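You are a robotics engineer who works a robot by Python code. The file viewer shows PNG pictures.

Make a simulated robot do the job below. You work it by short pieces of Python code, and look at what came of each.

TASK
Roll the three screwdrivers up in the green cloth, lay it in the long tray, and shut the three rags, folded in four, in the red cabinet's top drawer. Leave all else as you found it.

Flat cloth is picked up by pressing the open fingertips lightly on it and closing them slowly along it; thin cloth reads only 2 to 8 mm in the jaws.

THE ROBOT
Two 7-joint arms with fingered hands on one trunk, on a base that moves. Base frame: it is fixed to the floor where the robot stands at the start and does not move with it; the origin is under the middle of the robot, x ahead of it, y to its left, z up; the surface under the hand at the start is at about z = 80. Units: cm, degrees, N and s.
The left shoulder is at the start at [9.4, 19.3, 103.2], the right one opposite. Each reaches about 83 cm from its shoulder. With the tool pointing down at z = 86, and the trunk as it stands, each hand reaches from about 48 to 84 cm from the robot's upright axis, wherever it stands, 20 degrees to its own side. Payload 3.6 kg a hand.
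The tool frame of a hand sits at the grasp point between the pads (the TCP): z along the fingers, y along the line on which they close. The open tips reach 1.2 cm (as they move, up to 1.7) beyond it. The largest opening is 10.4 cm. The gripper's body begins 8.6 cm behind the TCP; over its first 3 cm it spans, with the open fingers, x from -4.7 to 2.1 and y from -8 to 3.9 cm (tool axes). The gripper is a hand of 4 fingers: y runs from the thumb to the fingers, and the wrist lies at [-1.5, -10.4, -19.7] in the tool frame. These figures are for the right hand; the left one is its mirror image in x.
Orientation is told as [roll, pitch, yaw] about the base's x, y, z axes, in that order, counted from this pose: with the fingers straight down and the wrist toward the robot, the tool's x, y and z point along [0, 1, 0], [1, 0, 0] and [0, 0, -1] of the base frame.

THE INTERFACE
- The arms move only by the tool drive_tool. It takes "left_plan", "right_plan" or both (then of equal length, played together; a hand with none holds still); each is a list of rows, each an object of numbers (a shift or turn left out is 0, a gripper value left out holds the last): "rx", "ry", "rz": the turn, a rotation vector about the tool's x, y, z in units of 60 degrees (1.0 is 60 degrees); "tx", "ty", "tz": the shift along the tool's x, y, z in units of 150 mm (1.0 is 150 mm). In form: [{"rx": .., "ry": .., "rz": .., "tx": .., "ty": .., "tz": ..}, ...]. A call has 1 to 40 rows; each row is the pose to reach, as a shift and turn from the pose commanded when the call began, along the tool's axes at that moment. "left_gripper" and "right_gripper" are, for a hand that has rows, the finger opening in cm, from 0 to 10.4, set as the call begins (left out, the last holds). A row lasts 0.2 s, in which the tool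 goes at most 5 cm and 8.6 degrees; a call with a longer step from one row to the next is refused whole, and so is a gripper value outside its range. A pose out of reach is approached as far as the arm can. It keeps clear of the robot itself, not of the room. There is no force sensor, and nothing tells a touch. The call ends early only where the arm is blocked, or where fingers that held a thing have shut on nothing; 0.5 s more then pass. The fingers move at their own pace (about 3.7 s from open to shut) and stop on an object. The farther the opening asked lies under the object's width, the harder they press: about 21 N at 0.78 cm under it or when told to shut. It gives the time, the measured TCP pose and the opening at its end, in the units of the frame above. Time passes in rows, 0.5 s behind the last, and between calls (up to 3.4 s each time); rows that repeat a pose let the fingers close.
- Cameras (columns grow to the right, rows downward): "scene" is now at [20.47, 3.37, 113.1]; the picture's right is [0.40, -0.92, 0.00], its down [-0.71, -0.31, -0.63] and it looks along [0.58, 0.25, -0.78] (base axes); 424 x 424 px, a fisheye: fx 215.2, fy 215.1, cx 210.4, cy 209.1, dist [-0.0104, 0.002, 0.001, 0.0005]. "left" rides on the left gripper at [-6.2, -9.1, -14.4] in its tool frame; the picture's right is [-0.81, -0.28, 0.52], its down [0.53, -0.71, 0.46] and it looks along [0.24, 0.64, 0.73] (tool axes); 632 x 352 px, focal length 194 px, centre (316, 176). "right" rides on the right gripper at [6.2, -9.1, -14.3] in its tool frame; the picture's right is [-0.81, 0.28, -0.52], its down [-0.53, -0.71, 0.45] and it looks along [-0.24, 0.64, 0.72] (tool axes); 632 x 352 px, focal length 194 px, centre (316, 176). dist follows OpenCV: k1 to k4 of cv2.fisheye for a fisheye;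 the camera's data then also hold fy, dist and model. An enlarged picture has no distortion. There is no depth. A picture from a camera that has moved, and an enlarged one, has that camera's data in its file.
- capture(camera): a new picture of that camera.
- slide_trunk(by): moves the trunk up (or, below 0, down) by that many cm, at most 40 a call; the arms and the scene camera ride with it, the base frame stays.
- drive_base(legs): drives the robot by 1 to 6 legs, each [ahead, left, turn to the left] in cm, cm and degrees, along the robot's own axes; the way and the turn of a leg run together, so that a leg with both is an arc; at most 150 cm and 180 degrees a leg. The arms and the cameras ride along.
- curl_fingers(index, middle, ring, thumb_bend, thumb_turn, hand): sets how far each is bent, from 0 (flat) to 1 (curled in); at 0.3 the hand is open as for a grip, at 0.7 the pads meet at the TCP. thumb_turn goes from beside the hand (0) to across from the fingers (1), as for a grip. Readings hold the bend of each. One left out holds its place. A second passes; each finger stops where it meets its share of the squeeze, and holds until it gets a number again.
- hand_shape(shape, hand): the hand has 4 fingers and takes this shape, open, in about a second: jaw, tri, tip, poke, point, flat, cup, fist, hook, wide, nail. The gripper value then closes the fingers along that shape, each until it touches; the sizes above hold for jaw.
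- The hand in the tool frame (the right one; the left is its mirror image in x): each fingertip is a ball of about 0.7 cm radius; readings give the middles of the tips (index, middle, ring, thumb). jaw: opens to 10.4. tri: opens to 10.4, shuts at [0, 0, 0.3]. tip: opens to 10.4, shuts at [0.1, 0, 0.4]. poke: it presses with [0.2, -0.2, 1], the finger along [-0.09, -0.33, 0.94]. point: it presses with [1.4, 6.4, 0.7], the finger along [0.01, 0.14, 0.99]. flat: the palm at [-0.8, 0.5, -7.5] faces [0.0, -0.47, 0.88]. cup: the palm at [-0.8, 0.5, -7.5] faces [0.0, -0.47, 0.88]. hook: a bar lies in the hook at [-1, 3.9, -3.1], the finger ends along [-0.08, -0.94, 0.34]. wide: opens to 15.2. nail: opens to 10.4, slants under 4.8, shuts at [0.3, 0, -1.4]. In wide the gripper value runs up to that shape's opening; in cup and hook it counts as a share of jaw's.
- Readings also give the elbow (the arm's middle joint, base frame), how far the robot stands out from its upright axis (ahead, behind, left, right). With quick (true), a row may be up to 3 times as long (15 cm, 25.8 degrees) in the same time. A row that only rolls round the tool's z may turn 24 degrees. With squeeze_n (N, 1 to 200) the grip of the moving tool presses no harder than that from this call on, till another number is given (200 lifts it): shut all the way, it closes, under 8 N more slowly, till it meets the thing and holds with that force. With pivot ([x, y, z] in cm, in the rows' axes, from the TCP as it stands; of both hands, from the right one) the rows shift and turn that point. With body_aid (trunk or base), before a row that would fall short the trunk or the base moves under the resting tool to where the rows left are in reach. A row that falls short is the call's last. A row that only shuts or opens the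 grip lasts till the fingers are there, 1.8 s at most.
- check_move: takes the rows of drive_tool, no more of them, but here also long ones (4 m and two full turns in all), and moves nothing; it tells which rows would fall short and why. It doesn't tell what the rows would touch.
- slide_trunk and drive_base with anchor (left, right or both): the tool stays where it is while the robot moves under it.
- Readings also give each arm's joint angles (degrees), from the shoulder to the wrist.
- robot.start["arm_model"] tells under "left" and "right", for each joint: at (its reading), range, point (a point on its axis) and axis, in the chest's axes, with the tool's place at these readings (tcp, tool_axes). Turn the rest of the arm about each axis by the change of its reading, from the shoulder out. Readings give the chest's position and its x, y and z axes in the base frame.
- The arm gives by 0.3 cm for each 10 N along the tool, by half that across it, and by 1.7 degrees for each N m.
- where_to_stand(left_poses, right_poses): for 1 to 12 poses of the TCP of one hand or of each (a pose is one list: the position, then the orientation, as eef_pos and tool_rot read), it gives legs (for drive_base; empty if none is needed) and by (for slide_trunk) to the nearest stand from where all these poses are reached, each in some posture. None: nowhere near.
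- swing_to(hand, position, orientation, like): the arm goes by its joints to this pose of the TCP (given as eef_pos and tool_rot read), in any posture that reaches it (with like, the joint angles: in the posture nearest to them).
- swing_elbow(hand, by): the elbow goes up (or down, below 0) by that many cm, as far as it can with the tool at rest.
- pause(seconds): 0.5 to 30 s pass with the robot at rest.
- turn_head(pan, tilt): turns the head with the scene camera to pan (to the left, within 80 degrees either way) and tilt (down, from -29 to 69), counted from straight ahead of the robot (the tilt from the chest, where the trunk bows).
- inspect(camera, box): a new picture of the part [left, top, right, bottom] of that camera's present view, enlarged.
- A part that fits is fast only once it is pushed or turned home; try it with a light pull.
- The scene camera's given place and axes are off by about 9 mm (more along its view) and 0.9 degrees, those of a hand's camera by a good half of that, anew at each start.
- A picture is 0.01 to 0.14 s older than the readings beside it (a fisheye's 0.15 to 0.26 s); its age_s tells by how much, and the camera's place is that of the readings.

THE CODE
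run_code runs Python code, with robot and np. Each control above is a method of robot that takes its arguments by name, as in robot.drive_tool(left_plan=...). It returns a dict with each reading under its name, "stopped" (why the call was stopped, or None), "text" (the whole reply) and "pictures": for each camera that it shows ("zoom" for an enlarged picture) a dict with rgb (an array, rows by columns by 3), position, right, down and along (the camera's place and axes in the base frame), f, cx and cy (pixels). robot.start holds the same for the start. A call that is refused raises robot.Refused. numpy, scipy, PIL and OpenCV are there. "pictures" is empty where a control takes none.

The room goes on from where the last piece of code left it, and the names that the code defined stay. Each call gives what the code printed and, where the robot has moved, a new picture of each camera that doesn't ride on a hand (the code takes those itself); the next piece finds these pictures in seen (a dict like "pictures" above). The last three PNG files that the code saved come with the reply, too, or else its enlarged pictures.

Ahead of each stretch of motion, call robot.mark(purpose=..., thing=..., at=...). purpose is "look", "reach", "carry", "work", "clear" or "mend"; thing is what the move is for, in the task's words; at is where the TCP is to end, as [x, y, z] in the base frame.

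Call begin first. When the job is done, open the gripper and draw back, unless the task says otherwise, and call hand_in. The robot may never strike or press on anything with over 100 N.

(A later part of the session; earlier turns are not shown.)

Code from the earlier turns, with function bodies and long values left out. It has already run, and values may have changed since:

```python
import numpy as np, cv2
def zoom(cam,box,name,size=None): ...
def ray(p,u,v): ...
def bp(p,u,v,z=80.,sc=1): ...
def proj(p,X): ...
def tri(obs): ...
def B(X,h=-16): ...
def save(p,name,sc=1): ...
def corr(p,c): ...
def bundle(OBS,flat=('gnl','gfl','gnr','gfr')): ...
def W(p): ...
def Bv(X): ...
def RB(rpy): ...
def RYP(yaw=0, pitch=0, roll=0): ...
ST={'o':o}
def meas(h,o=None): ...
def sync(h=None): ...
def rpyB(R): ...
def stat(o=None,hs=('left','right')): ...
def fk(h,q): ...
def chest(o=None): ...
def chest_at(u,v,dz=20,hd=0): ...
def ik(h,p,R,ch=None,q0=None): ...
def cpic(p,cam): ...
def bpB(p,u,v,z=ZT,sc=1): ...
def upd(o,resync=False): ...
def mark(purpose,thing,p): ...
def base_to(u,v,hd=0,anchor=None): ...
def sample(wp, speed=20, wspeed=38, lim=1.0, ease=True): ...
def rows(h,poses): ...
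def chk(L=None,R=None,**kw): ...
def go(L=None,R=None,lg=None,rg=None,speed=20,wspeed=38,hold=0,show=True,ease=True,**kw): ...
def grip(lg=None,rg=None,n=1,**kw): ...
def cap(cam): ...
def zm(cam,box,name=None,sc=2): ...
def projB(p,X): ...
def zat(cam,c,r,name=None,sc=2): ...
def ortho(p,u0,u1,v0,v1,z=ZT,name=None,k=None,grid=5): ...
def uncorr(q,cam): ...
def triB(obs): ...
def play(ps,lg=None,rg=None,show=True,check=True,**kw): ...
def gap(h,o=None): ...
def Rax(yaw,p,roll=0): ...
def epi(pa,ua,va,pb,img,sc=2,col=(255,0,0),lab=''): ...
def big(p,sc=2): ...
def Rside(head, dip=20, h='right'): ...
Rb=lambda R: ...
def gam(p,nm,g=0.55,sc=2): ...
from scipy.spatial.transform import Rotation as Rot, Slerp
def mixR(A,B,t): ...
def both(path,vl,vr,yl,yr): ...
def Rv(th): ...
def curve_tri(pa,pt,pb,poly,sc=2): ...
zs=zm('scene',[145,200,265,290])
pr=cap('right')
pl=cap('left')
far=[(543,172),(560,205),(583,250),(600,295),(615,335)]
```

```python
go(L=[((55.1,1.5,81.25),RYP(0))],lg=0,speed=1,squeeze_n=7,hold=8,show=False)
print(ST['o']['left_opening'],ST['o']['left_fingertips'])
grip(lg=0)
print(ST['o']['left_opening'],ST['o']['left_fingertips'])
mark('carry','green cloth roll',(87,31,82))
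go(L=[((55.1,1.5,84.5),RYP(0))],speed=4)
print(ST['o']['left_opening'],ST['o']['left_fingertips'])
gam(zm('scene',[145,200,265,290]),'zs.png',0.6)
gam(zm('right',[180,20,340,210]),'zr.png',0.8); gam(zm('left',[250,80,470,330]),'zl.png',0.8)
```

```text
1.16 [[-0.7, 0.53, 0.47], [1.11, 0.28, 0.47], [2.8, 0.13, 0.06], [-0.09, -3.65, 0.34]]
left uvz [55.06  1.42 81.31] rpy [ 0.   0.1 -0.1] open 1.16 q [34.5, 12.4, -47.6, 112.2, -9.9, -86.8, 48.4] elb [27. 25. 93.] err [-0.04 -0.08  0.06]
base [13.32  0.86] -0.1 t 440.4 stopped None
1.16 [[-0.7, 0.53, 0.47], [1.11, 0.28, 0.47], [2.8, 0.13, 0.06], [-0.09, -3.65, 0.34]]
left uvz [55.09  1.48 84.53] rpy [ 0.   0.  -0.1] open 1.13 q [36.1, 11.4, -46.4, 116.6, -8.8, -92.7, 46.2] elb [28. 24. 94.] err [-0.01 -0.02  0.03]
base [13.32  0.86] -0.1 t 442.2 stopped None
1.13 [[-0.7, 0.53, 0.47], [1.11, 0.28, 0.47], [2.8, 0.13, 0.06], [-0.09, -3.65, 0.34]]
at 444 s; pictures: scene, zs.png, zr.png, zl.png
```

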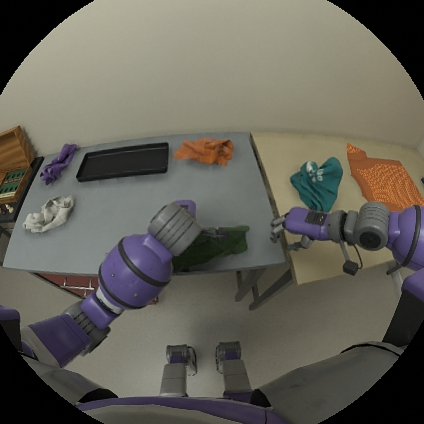

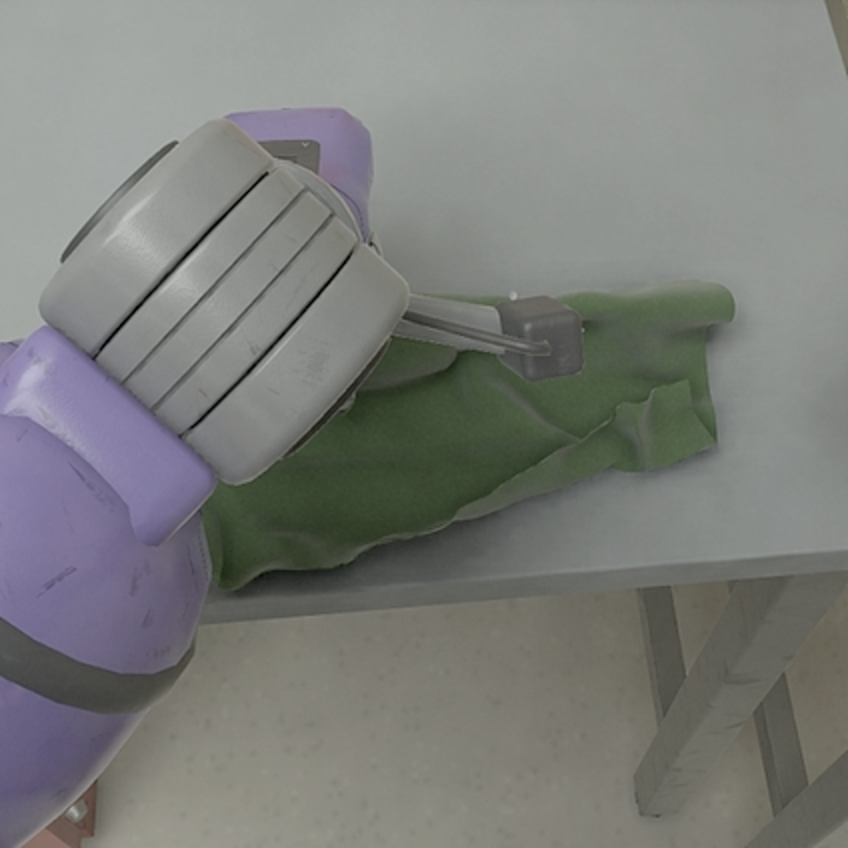

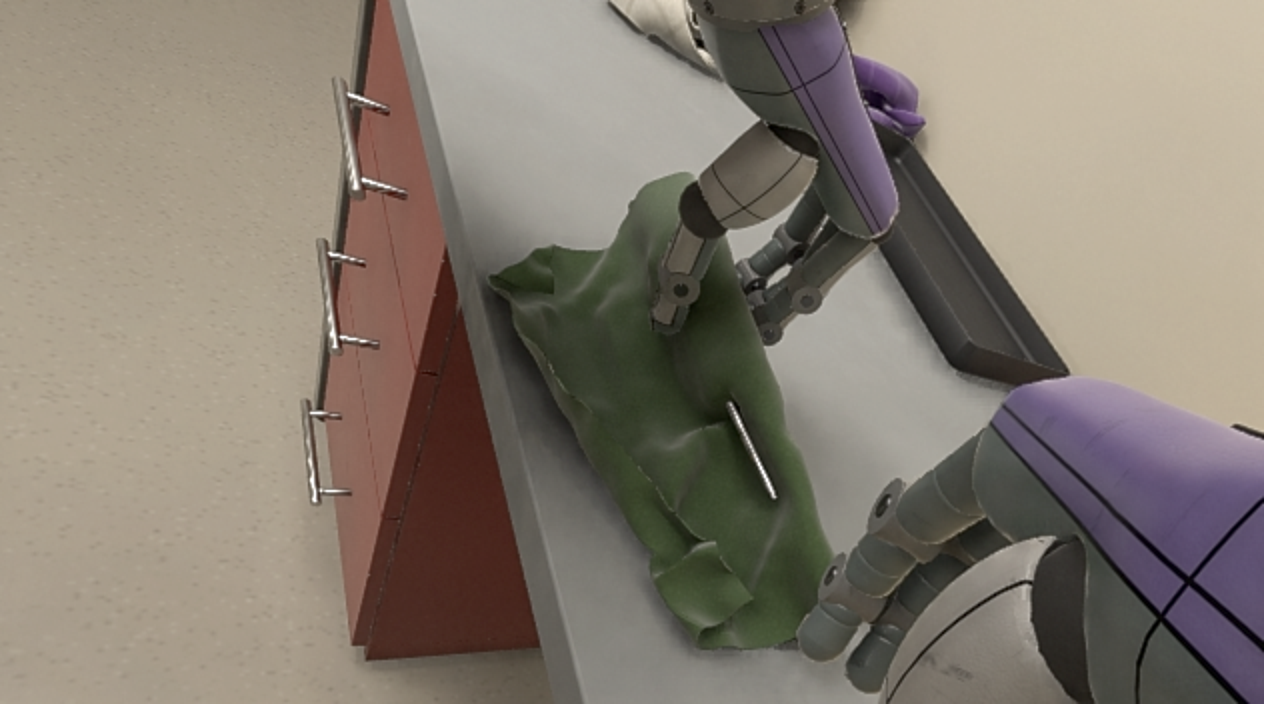

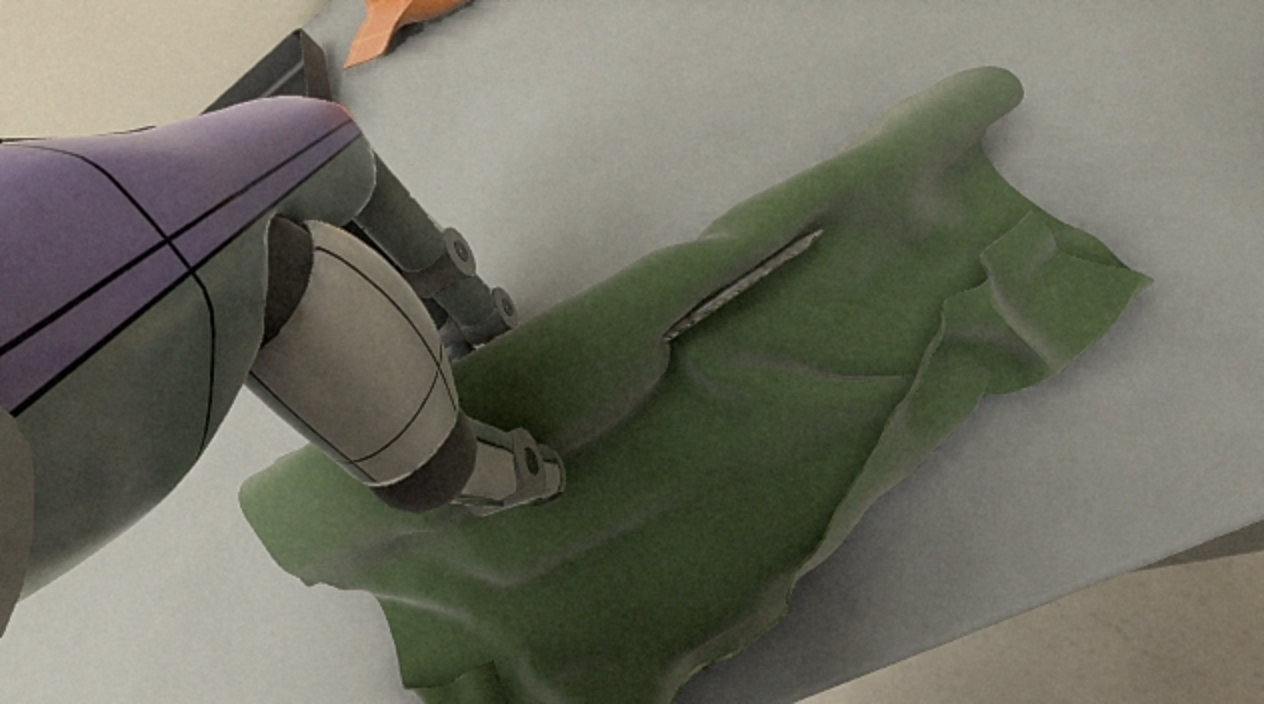

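```python
zs=zm('scene',[145,200,265,290]); zr=zm('right',[180,20,340,210]); zl=zm('left',[250,80,470,330])
print('tip',triB([(zr,775,497,2),(zl,821,232,2)]),'base',triB([(zr,730,403,2),(zl,669,338,2)]))
print('end',triB([(zs,733,303,2),(zl,1018,85,2)]), triB([(zs,716,445,2),(zl,1152,281,2)]), triB([(zs,706,326,2),(zl,985,135,2)]))
sil=[(800,470),(815,520),(832,560)]
gam(zm('right',[240,110,340,210]),'zr.png',0.6); gam(zm('left',[340,90,470,230]),'zl.png',0.6); gam(zm('scene',[205,215,265,265]),'zs.png',0.55)
```

```text
tip (array([53.69, -8.7 , 83.69]), [0.03, 0.03]) base (array([52.89, -3.77, 84.2 ]), [0.06, 0.06])
end (array([ 55.12, -15.31,  82.6 ]), [0.05, 0.05]) (array([ 49.54, -13.91,  80.96]), [0.16, 0.16]) (array([ 54.61, -14.17,  81.83]), [0.15, 0.15])
at 449 s; pictures: zr.png, zl.png, zs.png
```

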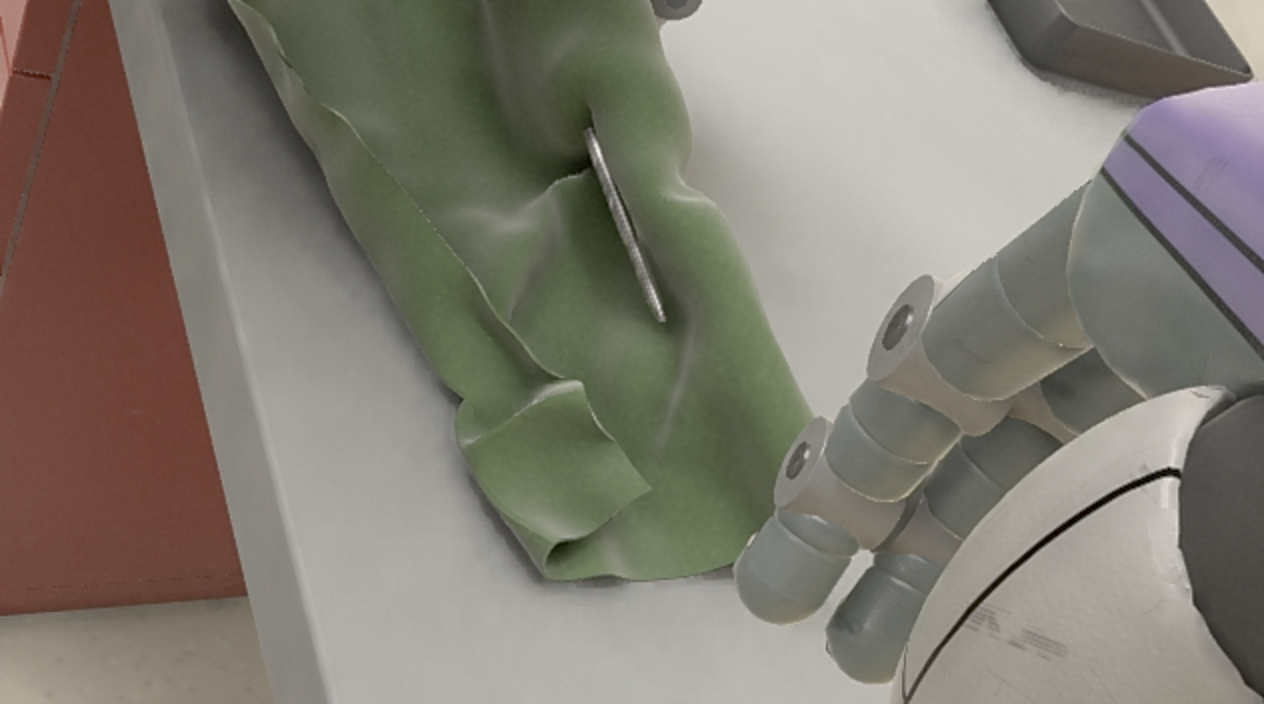

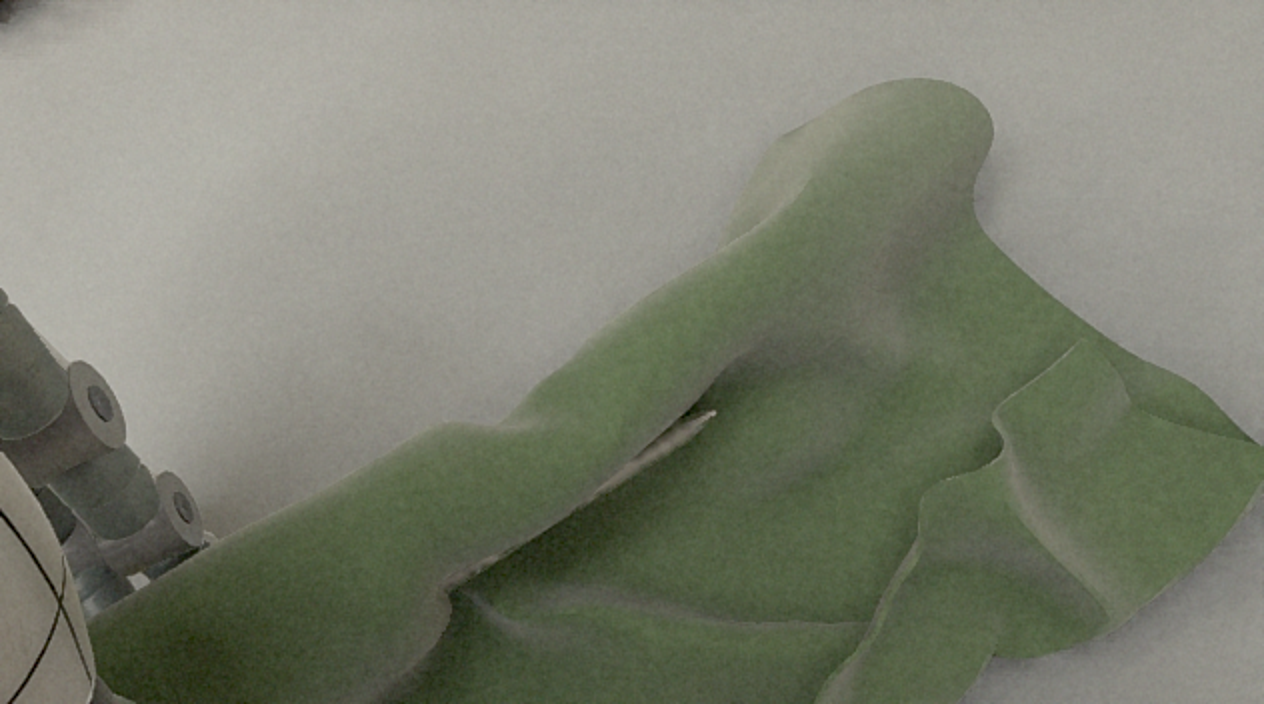

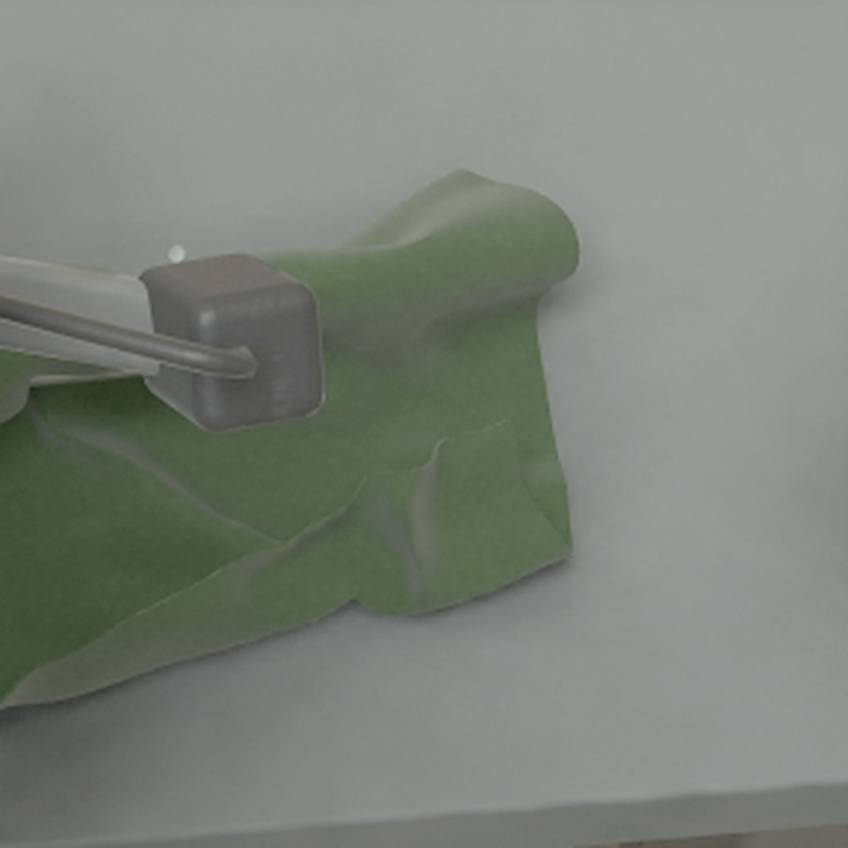

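```python
zr=zm('right',[200,60,340,210]); zl=zm('left',[250,80,470,330])
gam(zr,'zr.png',0.6); gam(zl,'zl.png',0.6); gam(zm('scene',[165,205,265,285]),'zs.png',0.55)
```

```text
at 454 s; pictures: zr.png, zl.png, zs.png
```

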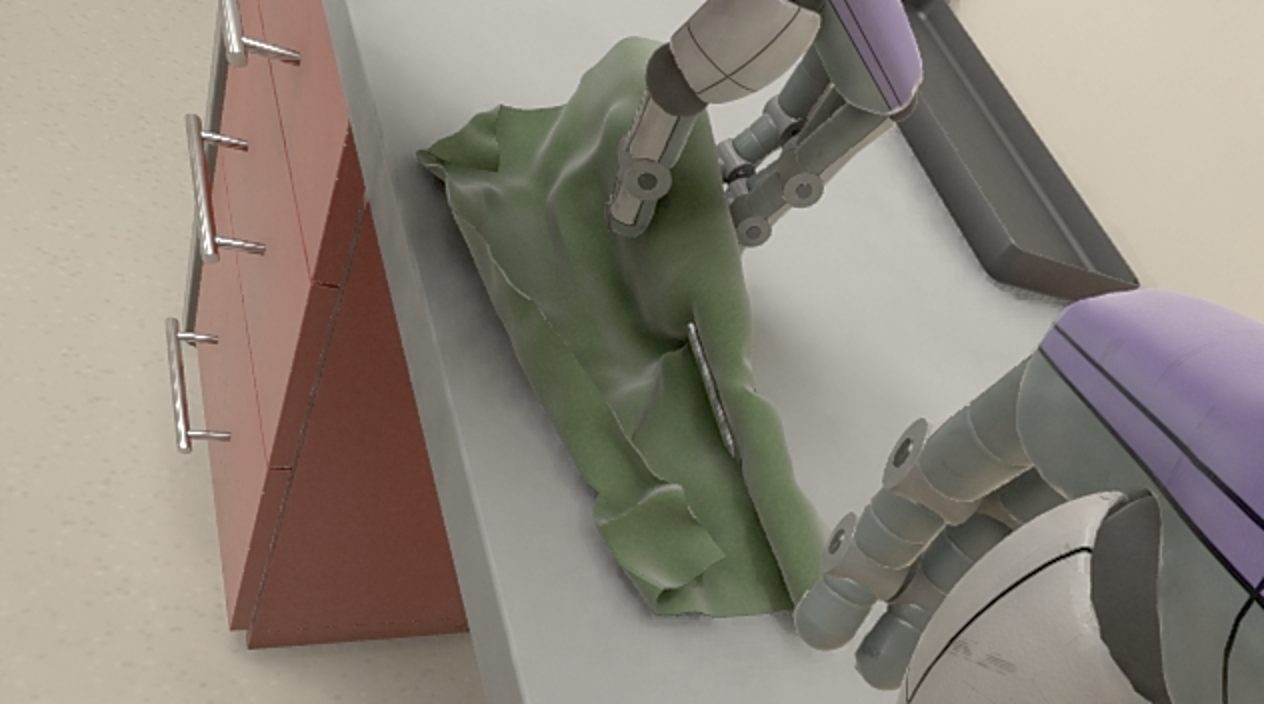

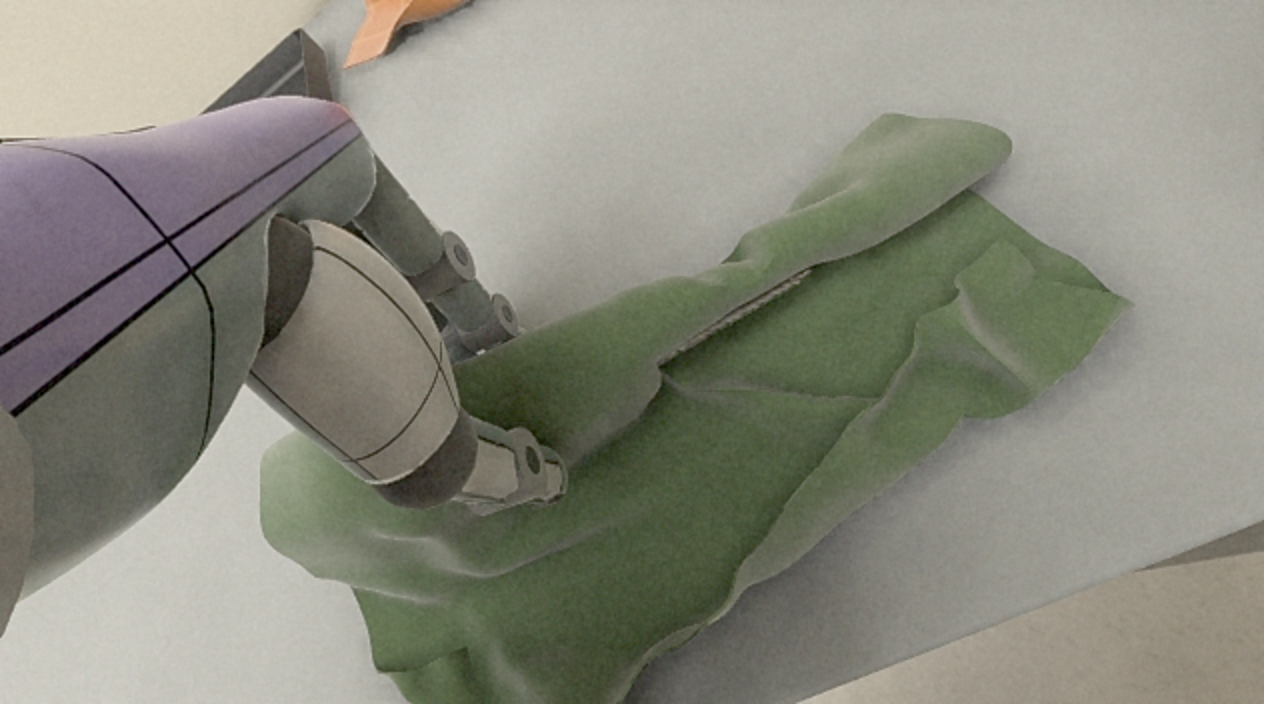

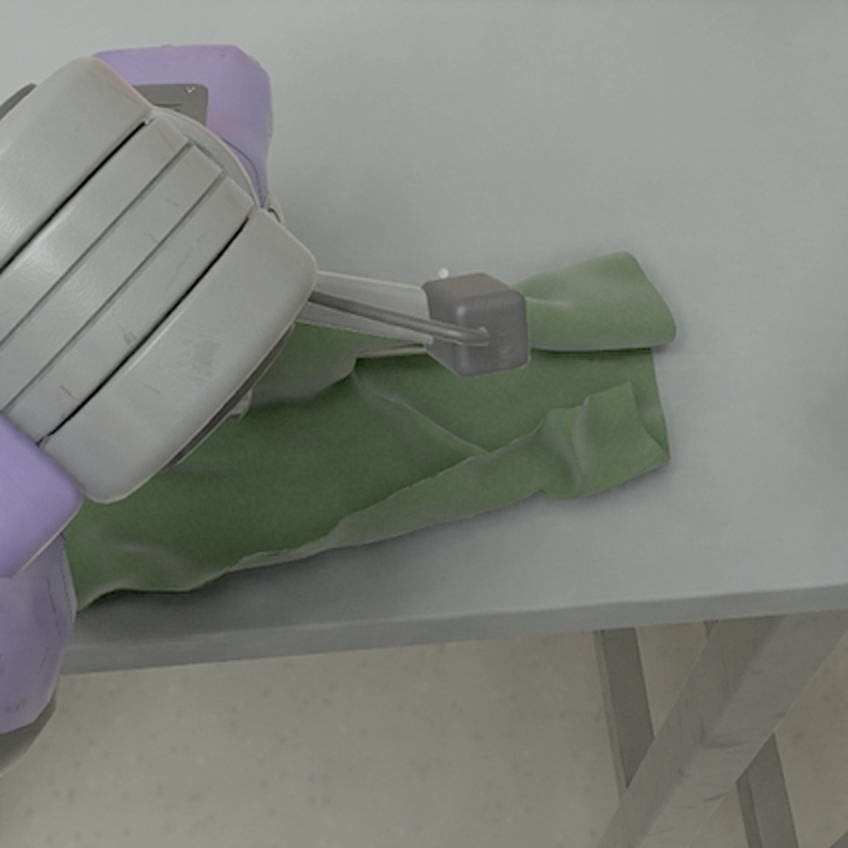

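```python
def Ru(th):
    ax=W(np.array([1.,0,0]))
    return Rot.from_rotvec(np.radians(th)*ax).as_matrix()
mark('mend','green cloth roll',(55,-12.5,84))
upd(robot.hand_shape(shape='nail',hand='right'))
Rc=Ru(28)@RYP(5)
L=[((55.3,1.5,83),RYP(0)),((55.6,1.5,81.8),RYP(0))]
R=[((51,-18,87),mixR(RYP(50,-8),Rc,0.55)),((54.6,-14,84),Rc)]
chk(L=L,R=R)
go(L=L,R=R,rg=4.7,speed=10)
zr=zm('right',[120,40,420,330]); zl=zm('left',[250,80,470,330])
gam(zr,'zr.png',0.6); gam(zl,'zl.png',0.6); zs=zm('scene',[165,205,265,285]); gam(zs,'zs.png',0.55)
```

```text
8 rows: every row is in reach
left fingertips at the last pose, as now bent (base frame): [[53.9, -14.7, 81.4], [54.5, -12.8, 81.2], [54.7, -11.2, 81.7], [50.3, -13.0, 81.4]]
right fingertips at the last pose, as now bent (base frame): [[53.9, -29.6, 84.7], [46.9, -31.0, 87.6], [46.1, -32.7, 87.6], [42.9, -27.0, 82.8]]
left uvz [55.6   1.41 81.91] rpy [ 0.   0.  -0.1] open 0.7 q [34.9, 11.7, -46.7, 112.0, -9.5, -87.3, 47.3] elb [27. 24. 94.] err [-0.   -0.09  0.11]
right uvz [ 54.55 -13.99  84.04] rpy [26.5 -9.6  2.8] open 4.67 q [43.4, 66.1, -63.6, 121.9, 2.6, -30.5, 91.9] elb [ 25. -46. 110.] err [-0.05  0.01  0.04]
base [13.32  0.86] -0.1 t 457.5 stopped None
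at 459 s; pictures: scene, zr.png, zl.png, zs.png
```

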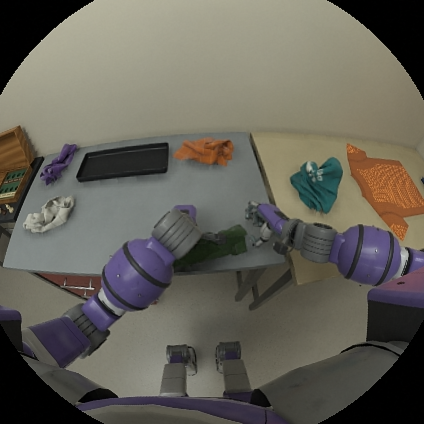

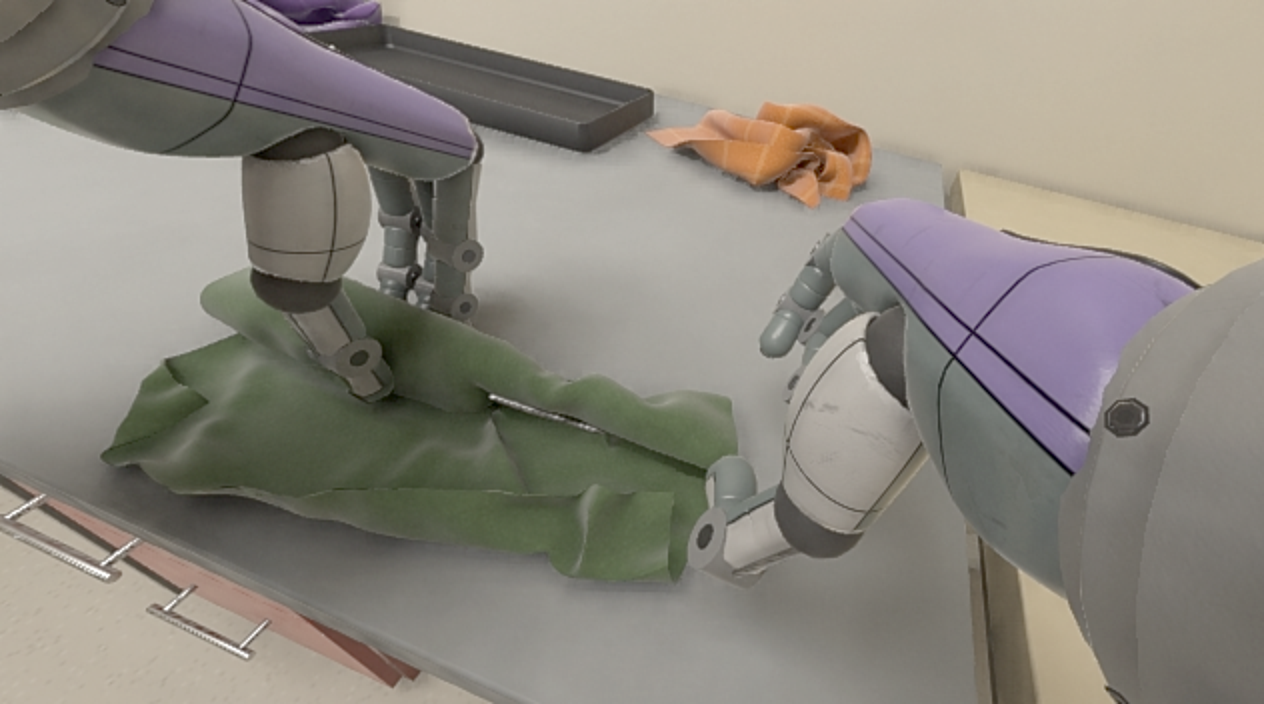

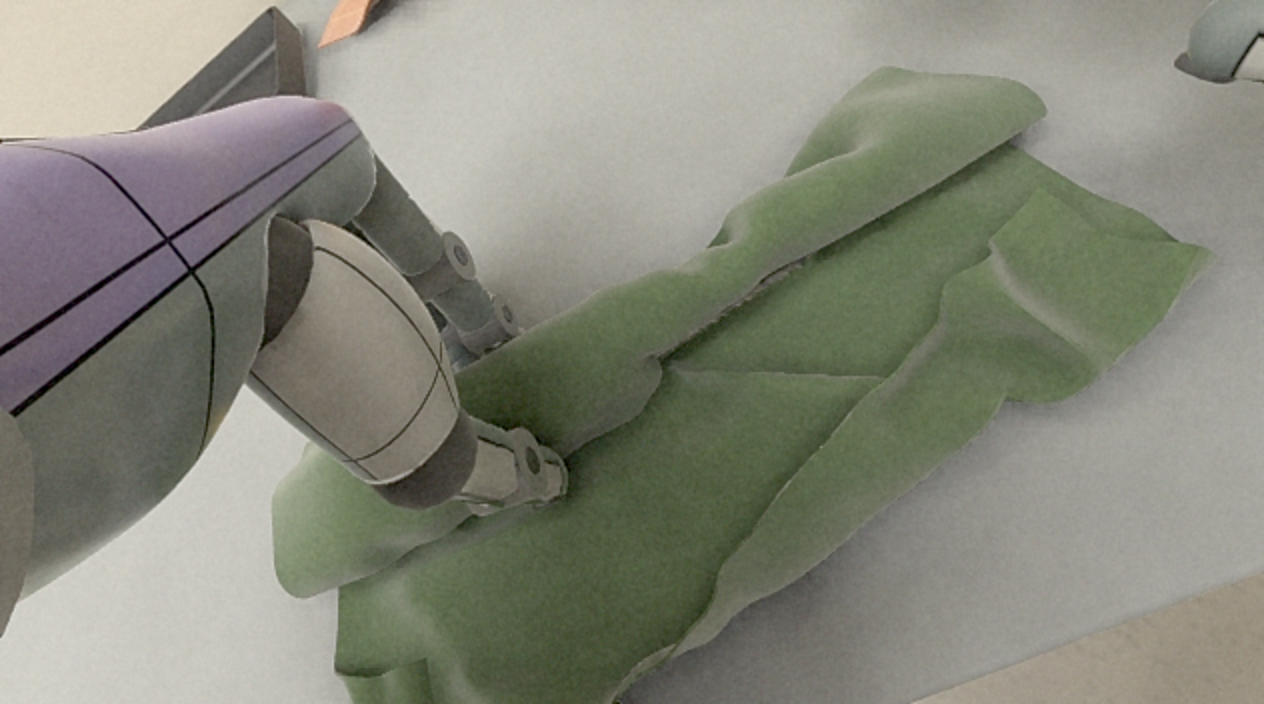

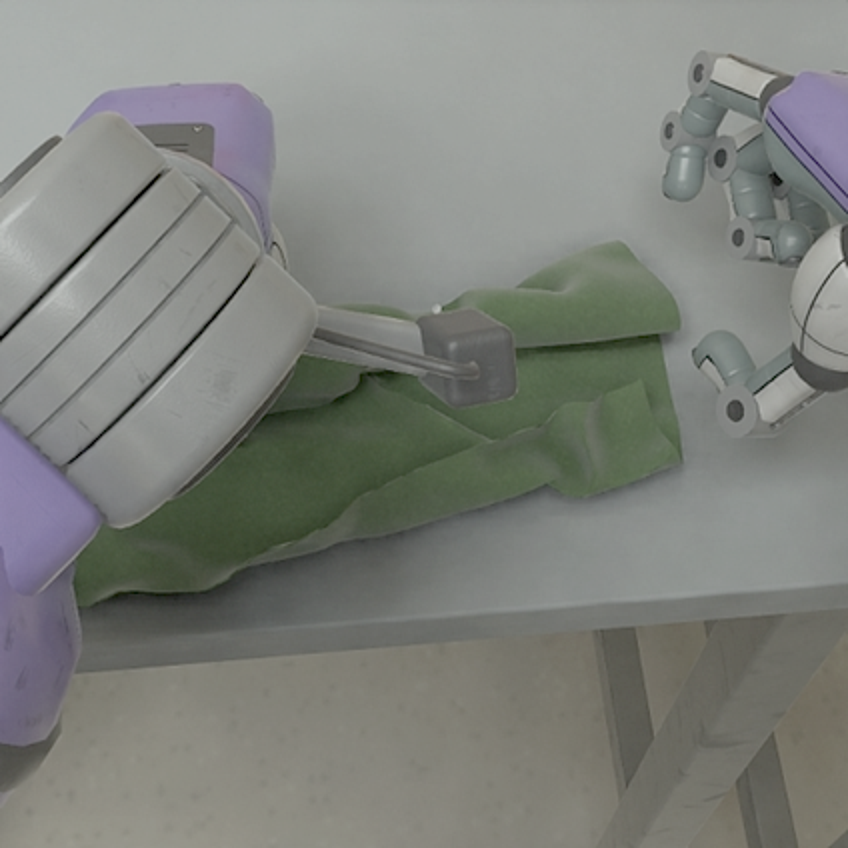

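```python
print(ST['o']['left_fingertips'],ST['o']['right_fingertips'])
print('base',triB([(zr,490,397,2),(zl,660,357,2)]),'tip',triB([(zr,605,431,2),(zl,806,262,2)]))
print('end far',triB([(zs,622,241,2),(zl,888,67,2),(zr,700,391,2)]),'end near',triB([(zs,680,326,2),(zl,1046,110,2),(zr,738,455,2)]))
print('tail corner',triB([(zs,682,461,2),(zl,1213,252,2),(zr,675,582,2)]))
print('left end',triB([(zr,201,298,2),(zl,285,590,2)]))
gam(zm('right',[200,170,340,260]),'zr.png',0.6); gam(zm('left',[330,100,450,230]),'zl.png',0.6)
```

```text
[[-0.66, 0.22, 0.43], [1.15, 0.28, 0.7], [2.8, 0.13, 0.06], [-0.1, -3.69, 0.42]] [[0.09, 3.14, -1.45], [-0.87, -0.4, -4.67], [-2.43, -0.82, -5.61], [0.02, -3.1, -1.46]]
base (array([53.01, -3.36, 81.58]), [0.07, 0.07]) tip (array([54.02, -8.12, 80.43]), [0.04, 0.04])
end far (array([ 56.02, -12.01,  83.4 ]), [0.48, 0.05, 0.44]) end near (array([ 53.89, -14.13,  81.86]), [0.06, 0.26, 0.31])
tail corner (array([ 49.34, -13.68,  80.89]), [0.15, 0.28, 0.16])
left end (array([51.7 ,  9.49, 83.04]), [0.07, 0.07])
at 463 s; pictures: zr.png, zl.png
```

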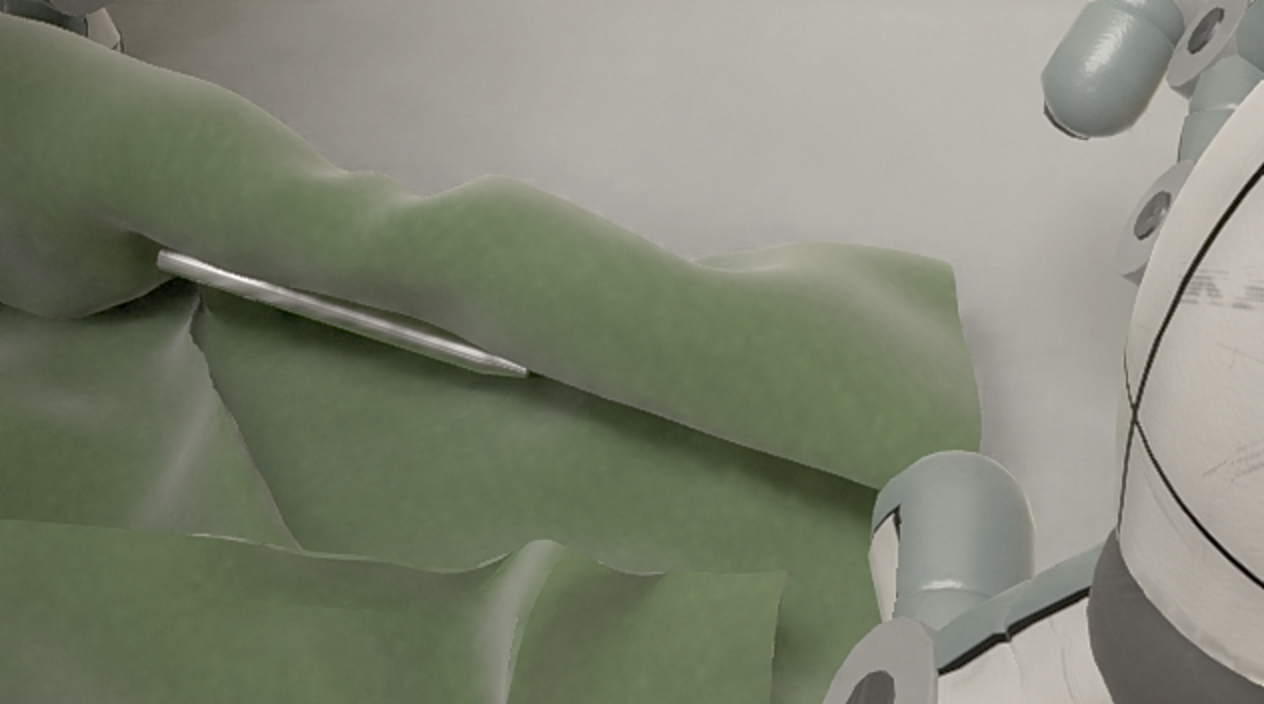

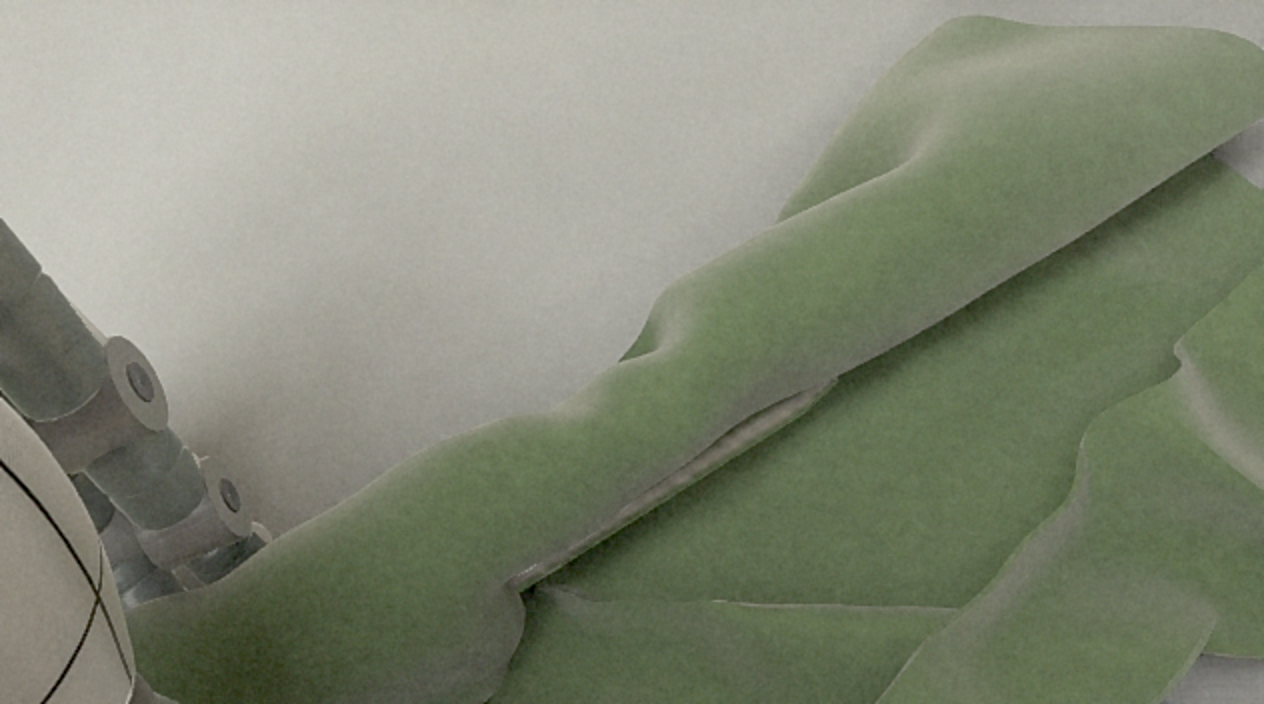

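```python
Rc=Ru(28)@RYP(10)
mark('reach','green cloth roll',(55.6,-11.7,79.5))
go(R=[((55.5,-12.0,82.5),Rc),((55.6,-11.7,79.55),Rc,4)],speed=6)
gam(zm('right',[120,40,420,330]),'zr0.png',0.6)
gam(zm('left',[330,60,500,230]),'zl.png',0.6); gam(zm('scene',[195,205,275,275]),'zs.png',0.55)
```

```text
right uvz [ 55.53 -11.72  80.14] rpy [ 25.7 -11.5   7.2] open 4.58 q [42.7, 58.5, -64.9, 112.9, -0.9, -25.4, 87.6] elb [ 26. -44. 106.] err [-0.07 -0.02  0.59]
base [13.32  0.85] -0.1 t 465.4 stopped None
at 467 s; pictures: scene, zr0.png, zl.png, zs.png
```

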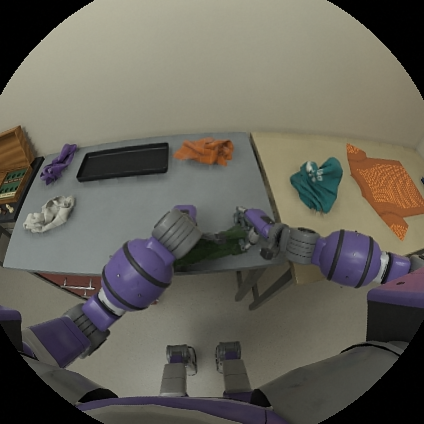

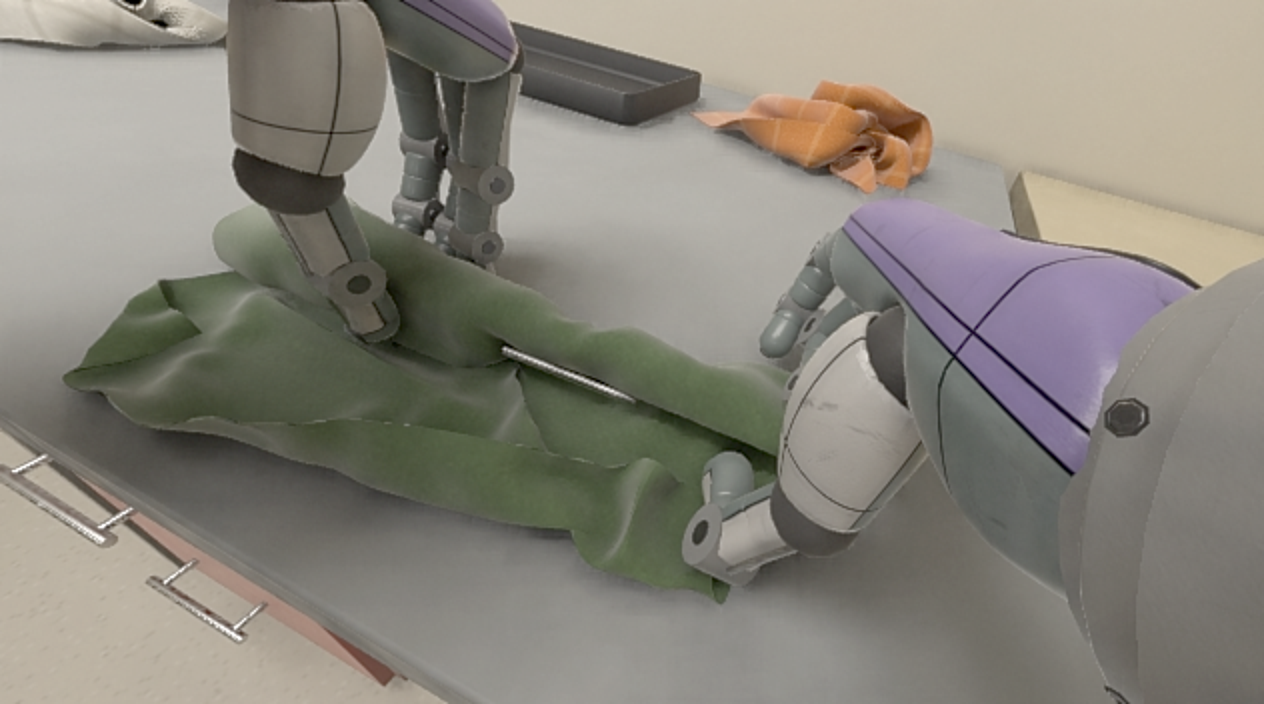

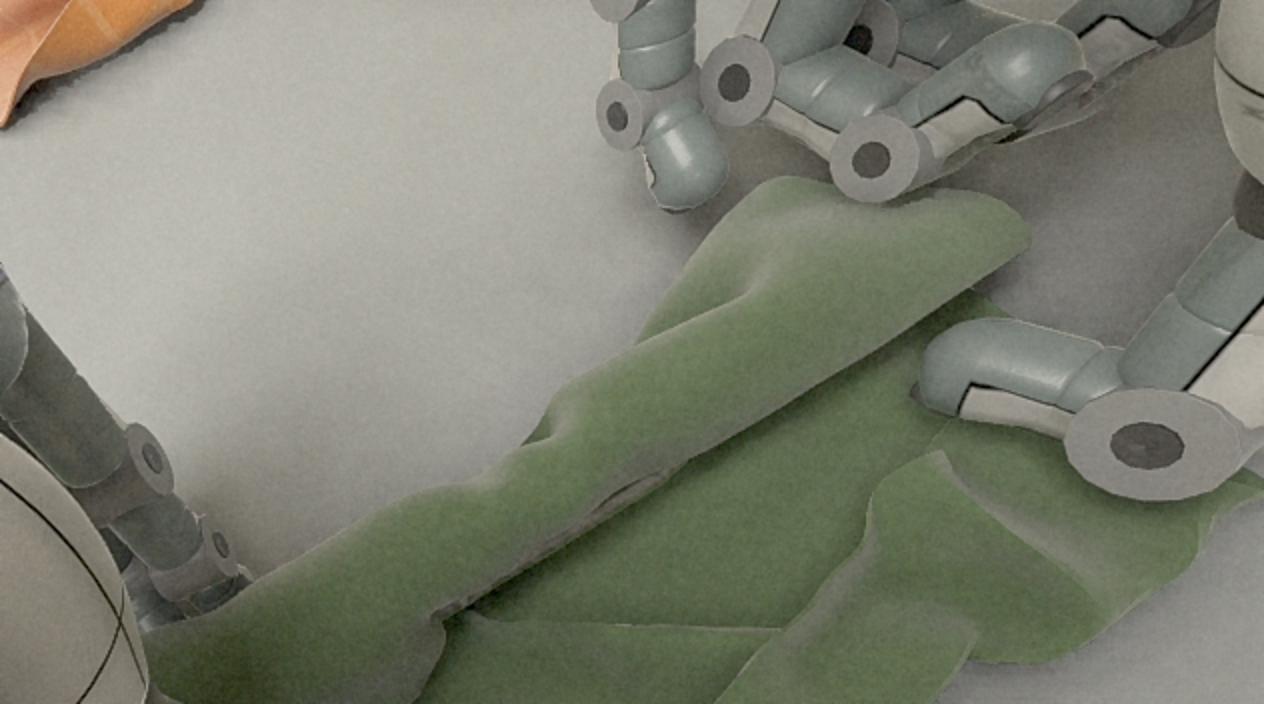

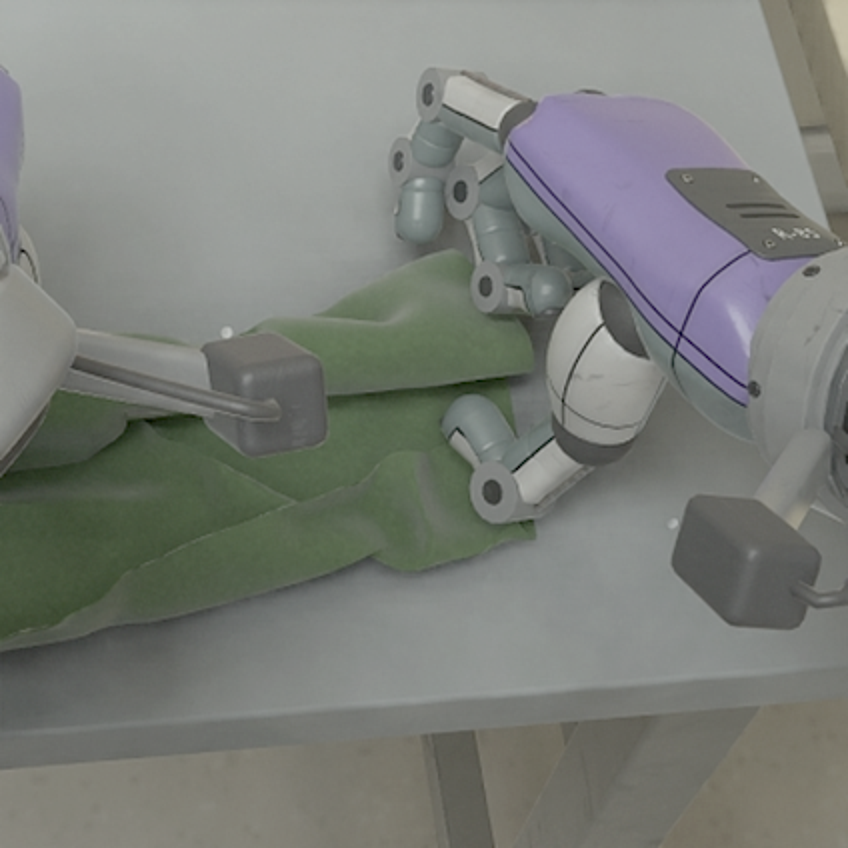

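```python
go(R=[((55.6,-11.7,80.2),Rc)],speed=3,show=False)
go(R=[((55.4,-11.7,80.1),Rc)],rg=0,speed=0.2,ease=False,hold=6,squeeze_n=7,show=False)
print(ST['o']['right_opening'],ST['o']['right_fingertips'])
mark('carry','green cloth roll',(87,31,82))
go(L=[((55.6,1.5,83.3),RYP(0)),((55.6,1.5,87),RYP(0))],R=[((54.6,-11.9,82),Rc),((54.4,-12.0,85.9),Rc)],speed=4)
print(ST['o']['left_fingertips'],ST['o']['right_fingertips'])
gam(zm('right',[120,40,420,330]),'zr0.png',0.6)
gam(zm('left',[250,60,500,330]),'zl.png',0.6); gam(zm('scene',[175,195,275,285]),'zs.png',0.55)
```

```text
0.0 [[0.59, 0.27, -1.29], [-0.87, -0.32, -5.9], [-2.49, -0.53, -6.57], [0.22, -1.05, -1.58]]
left uvz [55.57  1.5  87.07] rpy [ 0.   0.  -0.1] open 0.2 q [38.6, 10.5, -45.5, 118.6, -7.3, -97.0, 44.9] elb [29. 24. 94.] err [-0.03  0.    0.07]
right uvz [ 54.31 -11.95  85.86] rpy [ 25.6 -11.9   7.2] open 0.0 q [46.1, 65.6, -65.0, 124.8, 3.9, -31.4, 87.7] elb [ 26. -46. 110.] err [-0.09  0.05 -0.04]
base [13.32  0.86] -0.1 t 478.8 stopped None
[[-0.65, -0.09, 0.32], [1.04, -0.25, 0.25], [2.64, 0.0, -0.04], [-0.08, -2.52, 0.3]] [[0.59, 0.27, -1.29], [-0.87, -0.32, -5.9], [-2.49, -0.53, -6.57], [0.22, -1.05, -1.58]]
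at 479 s; pictures: scene, zr0.png, zl.png, zs.png
```

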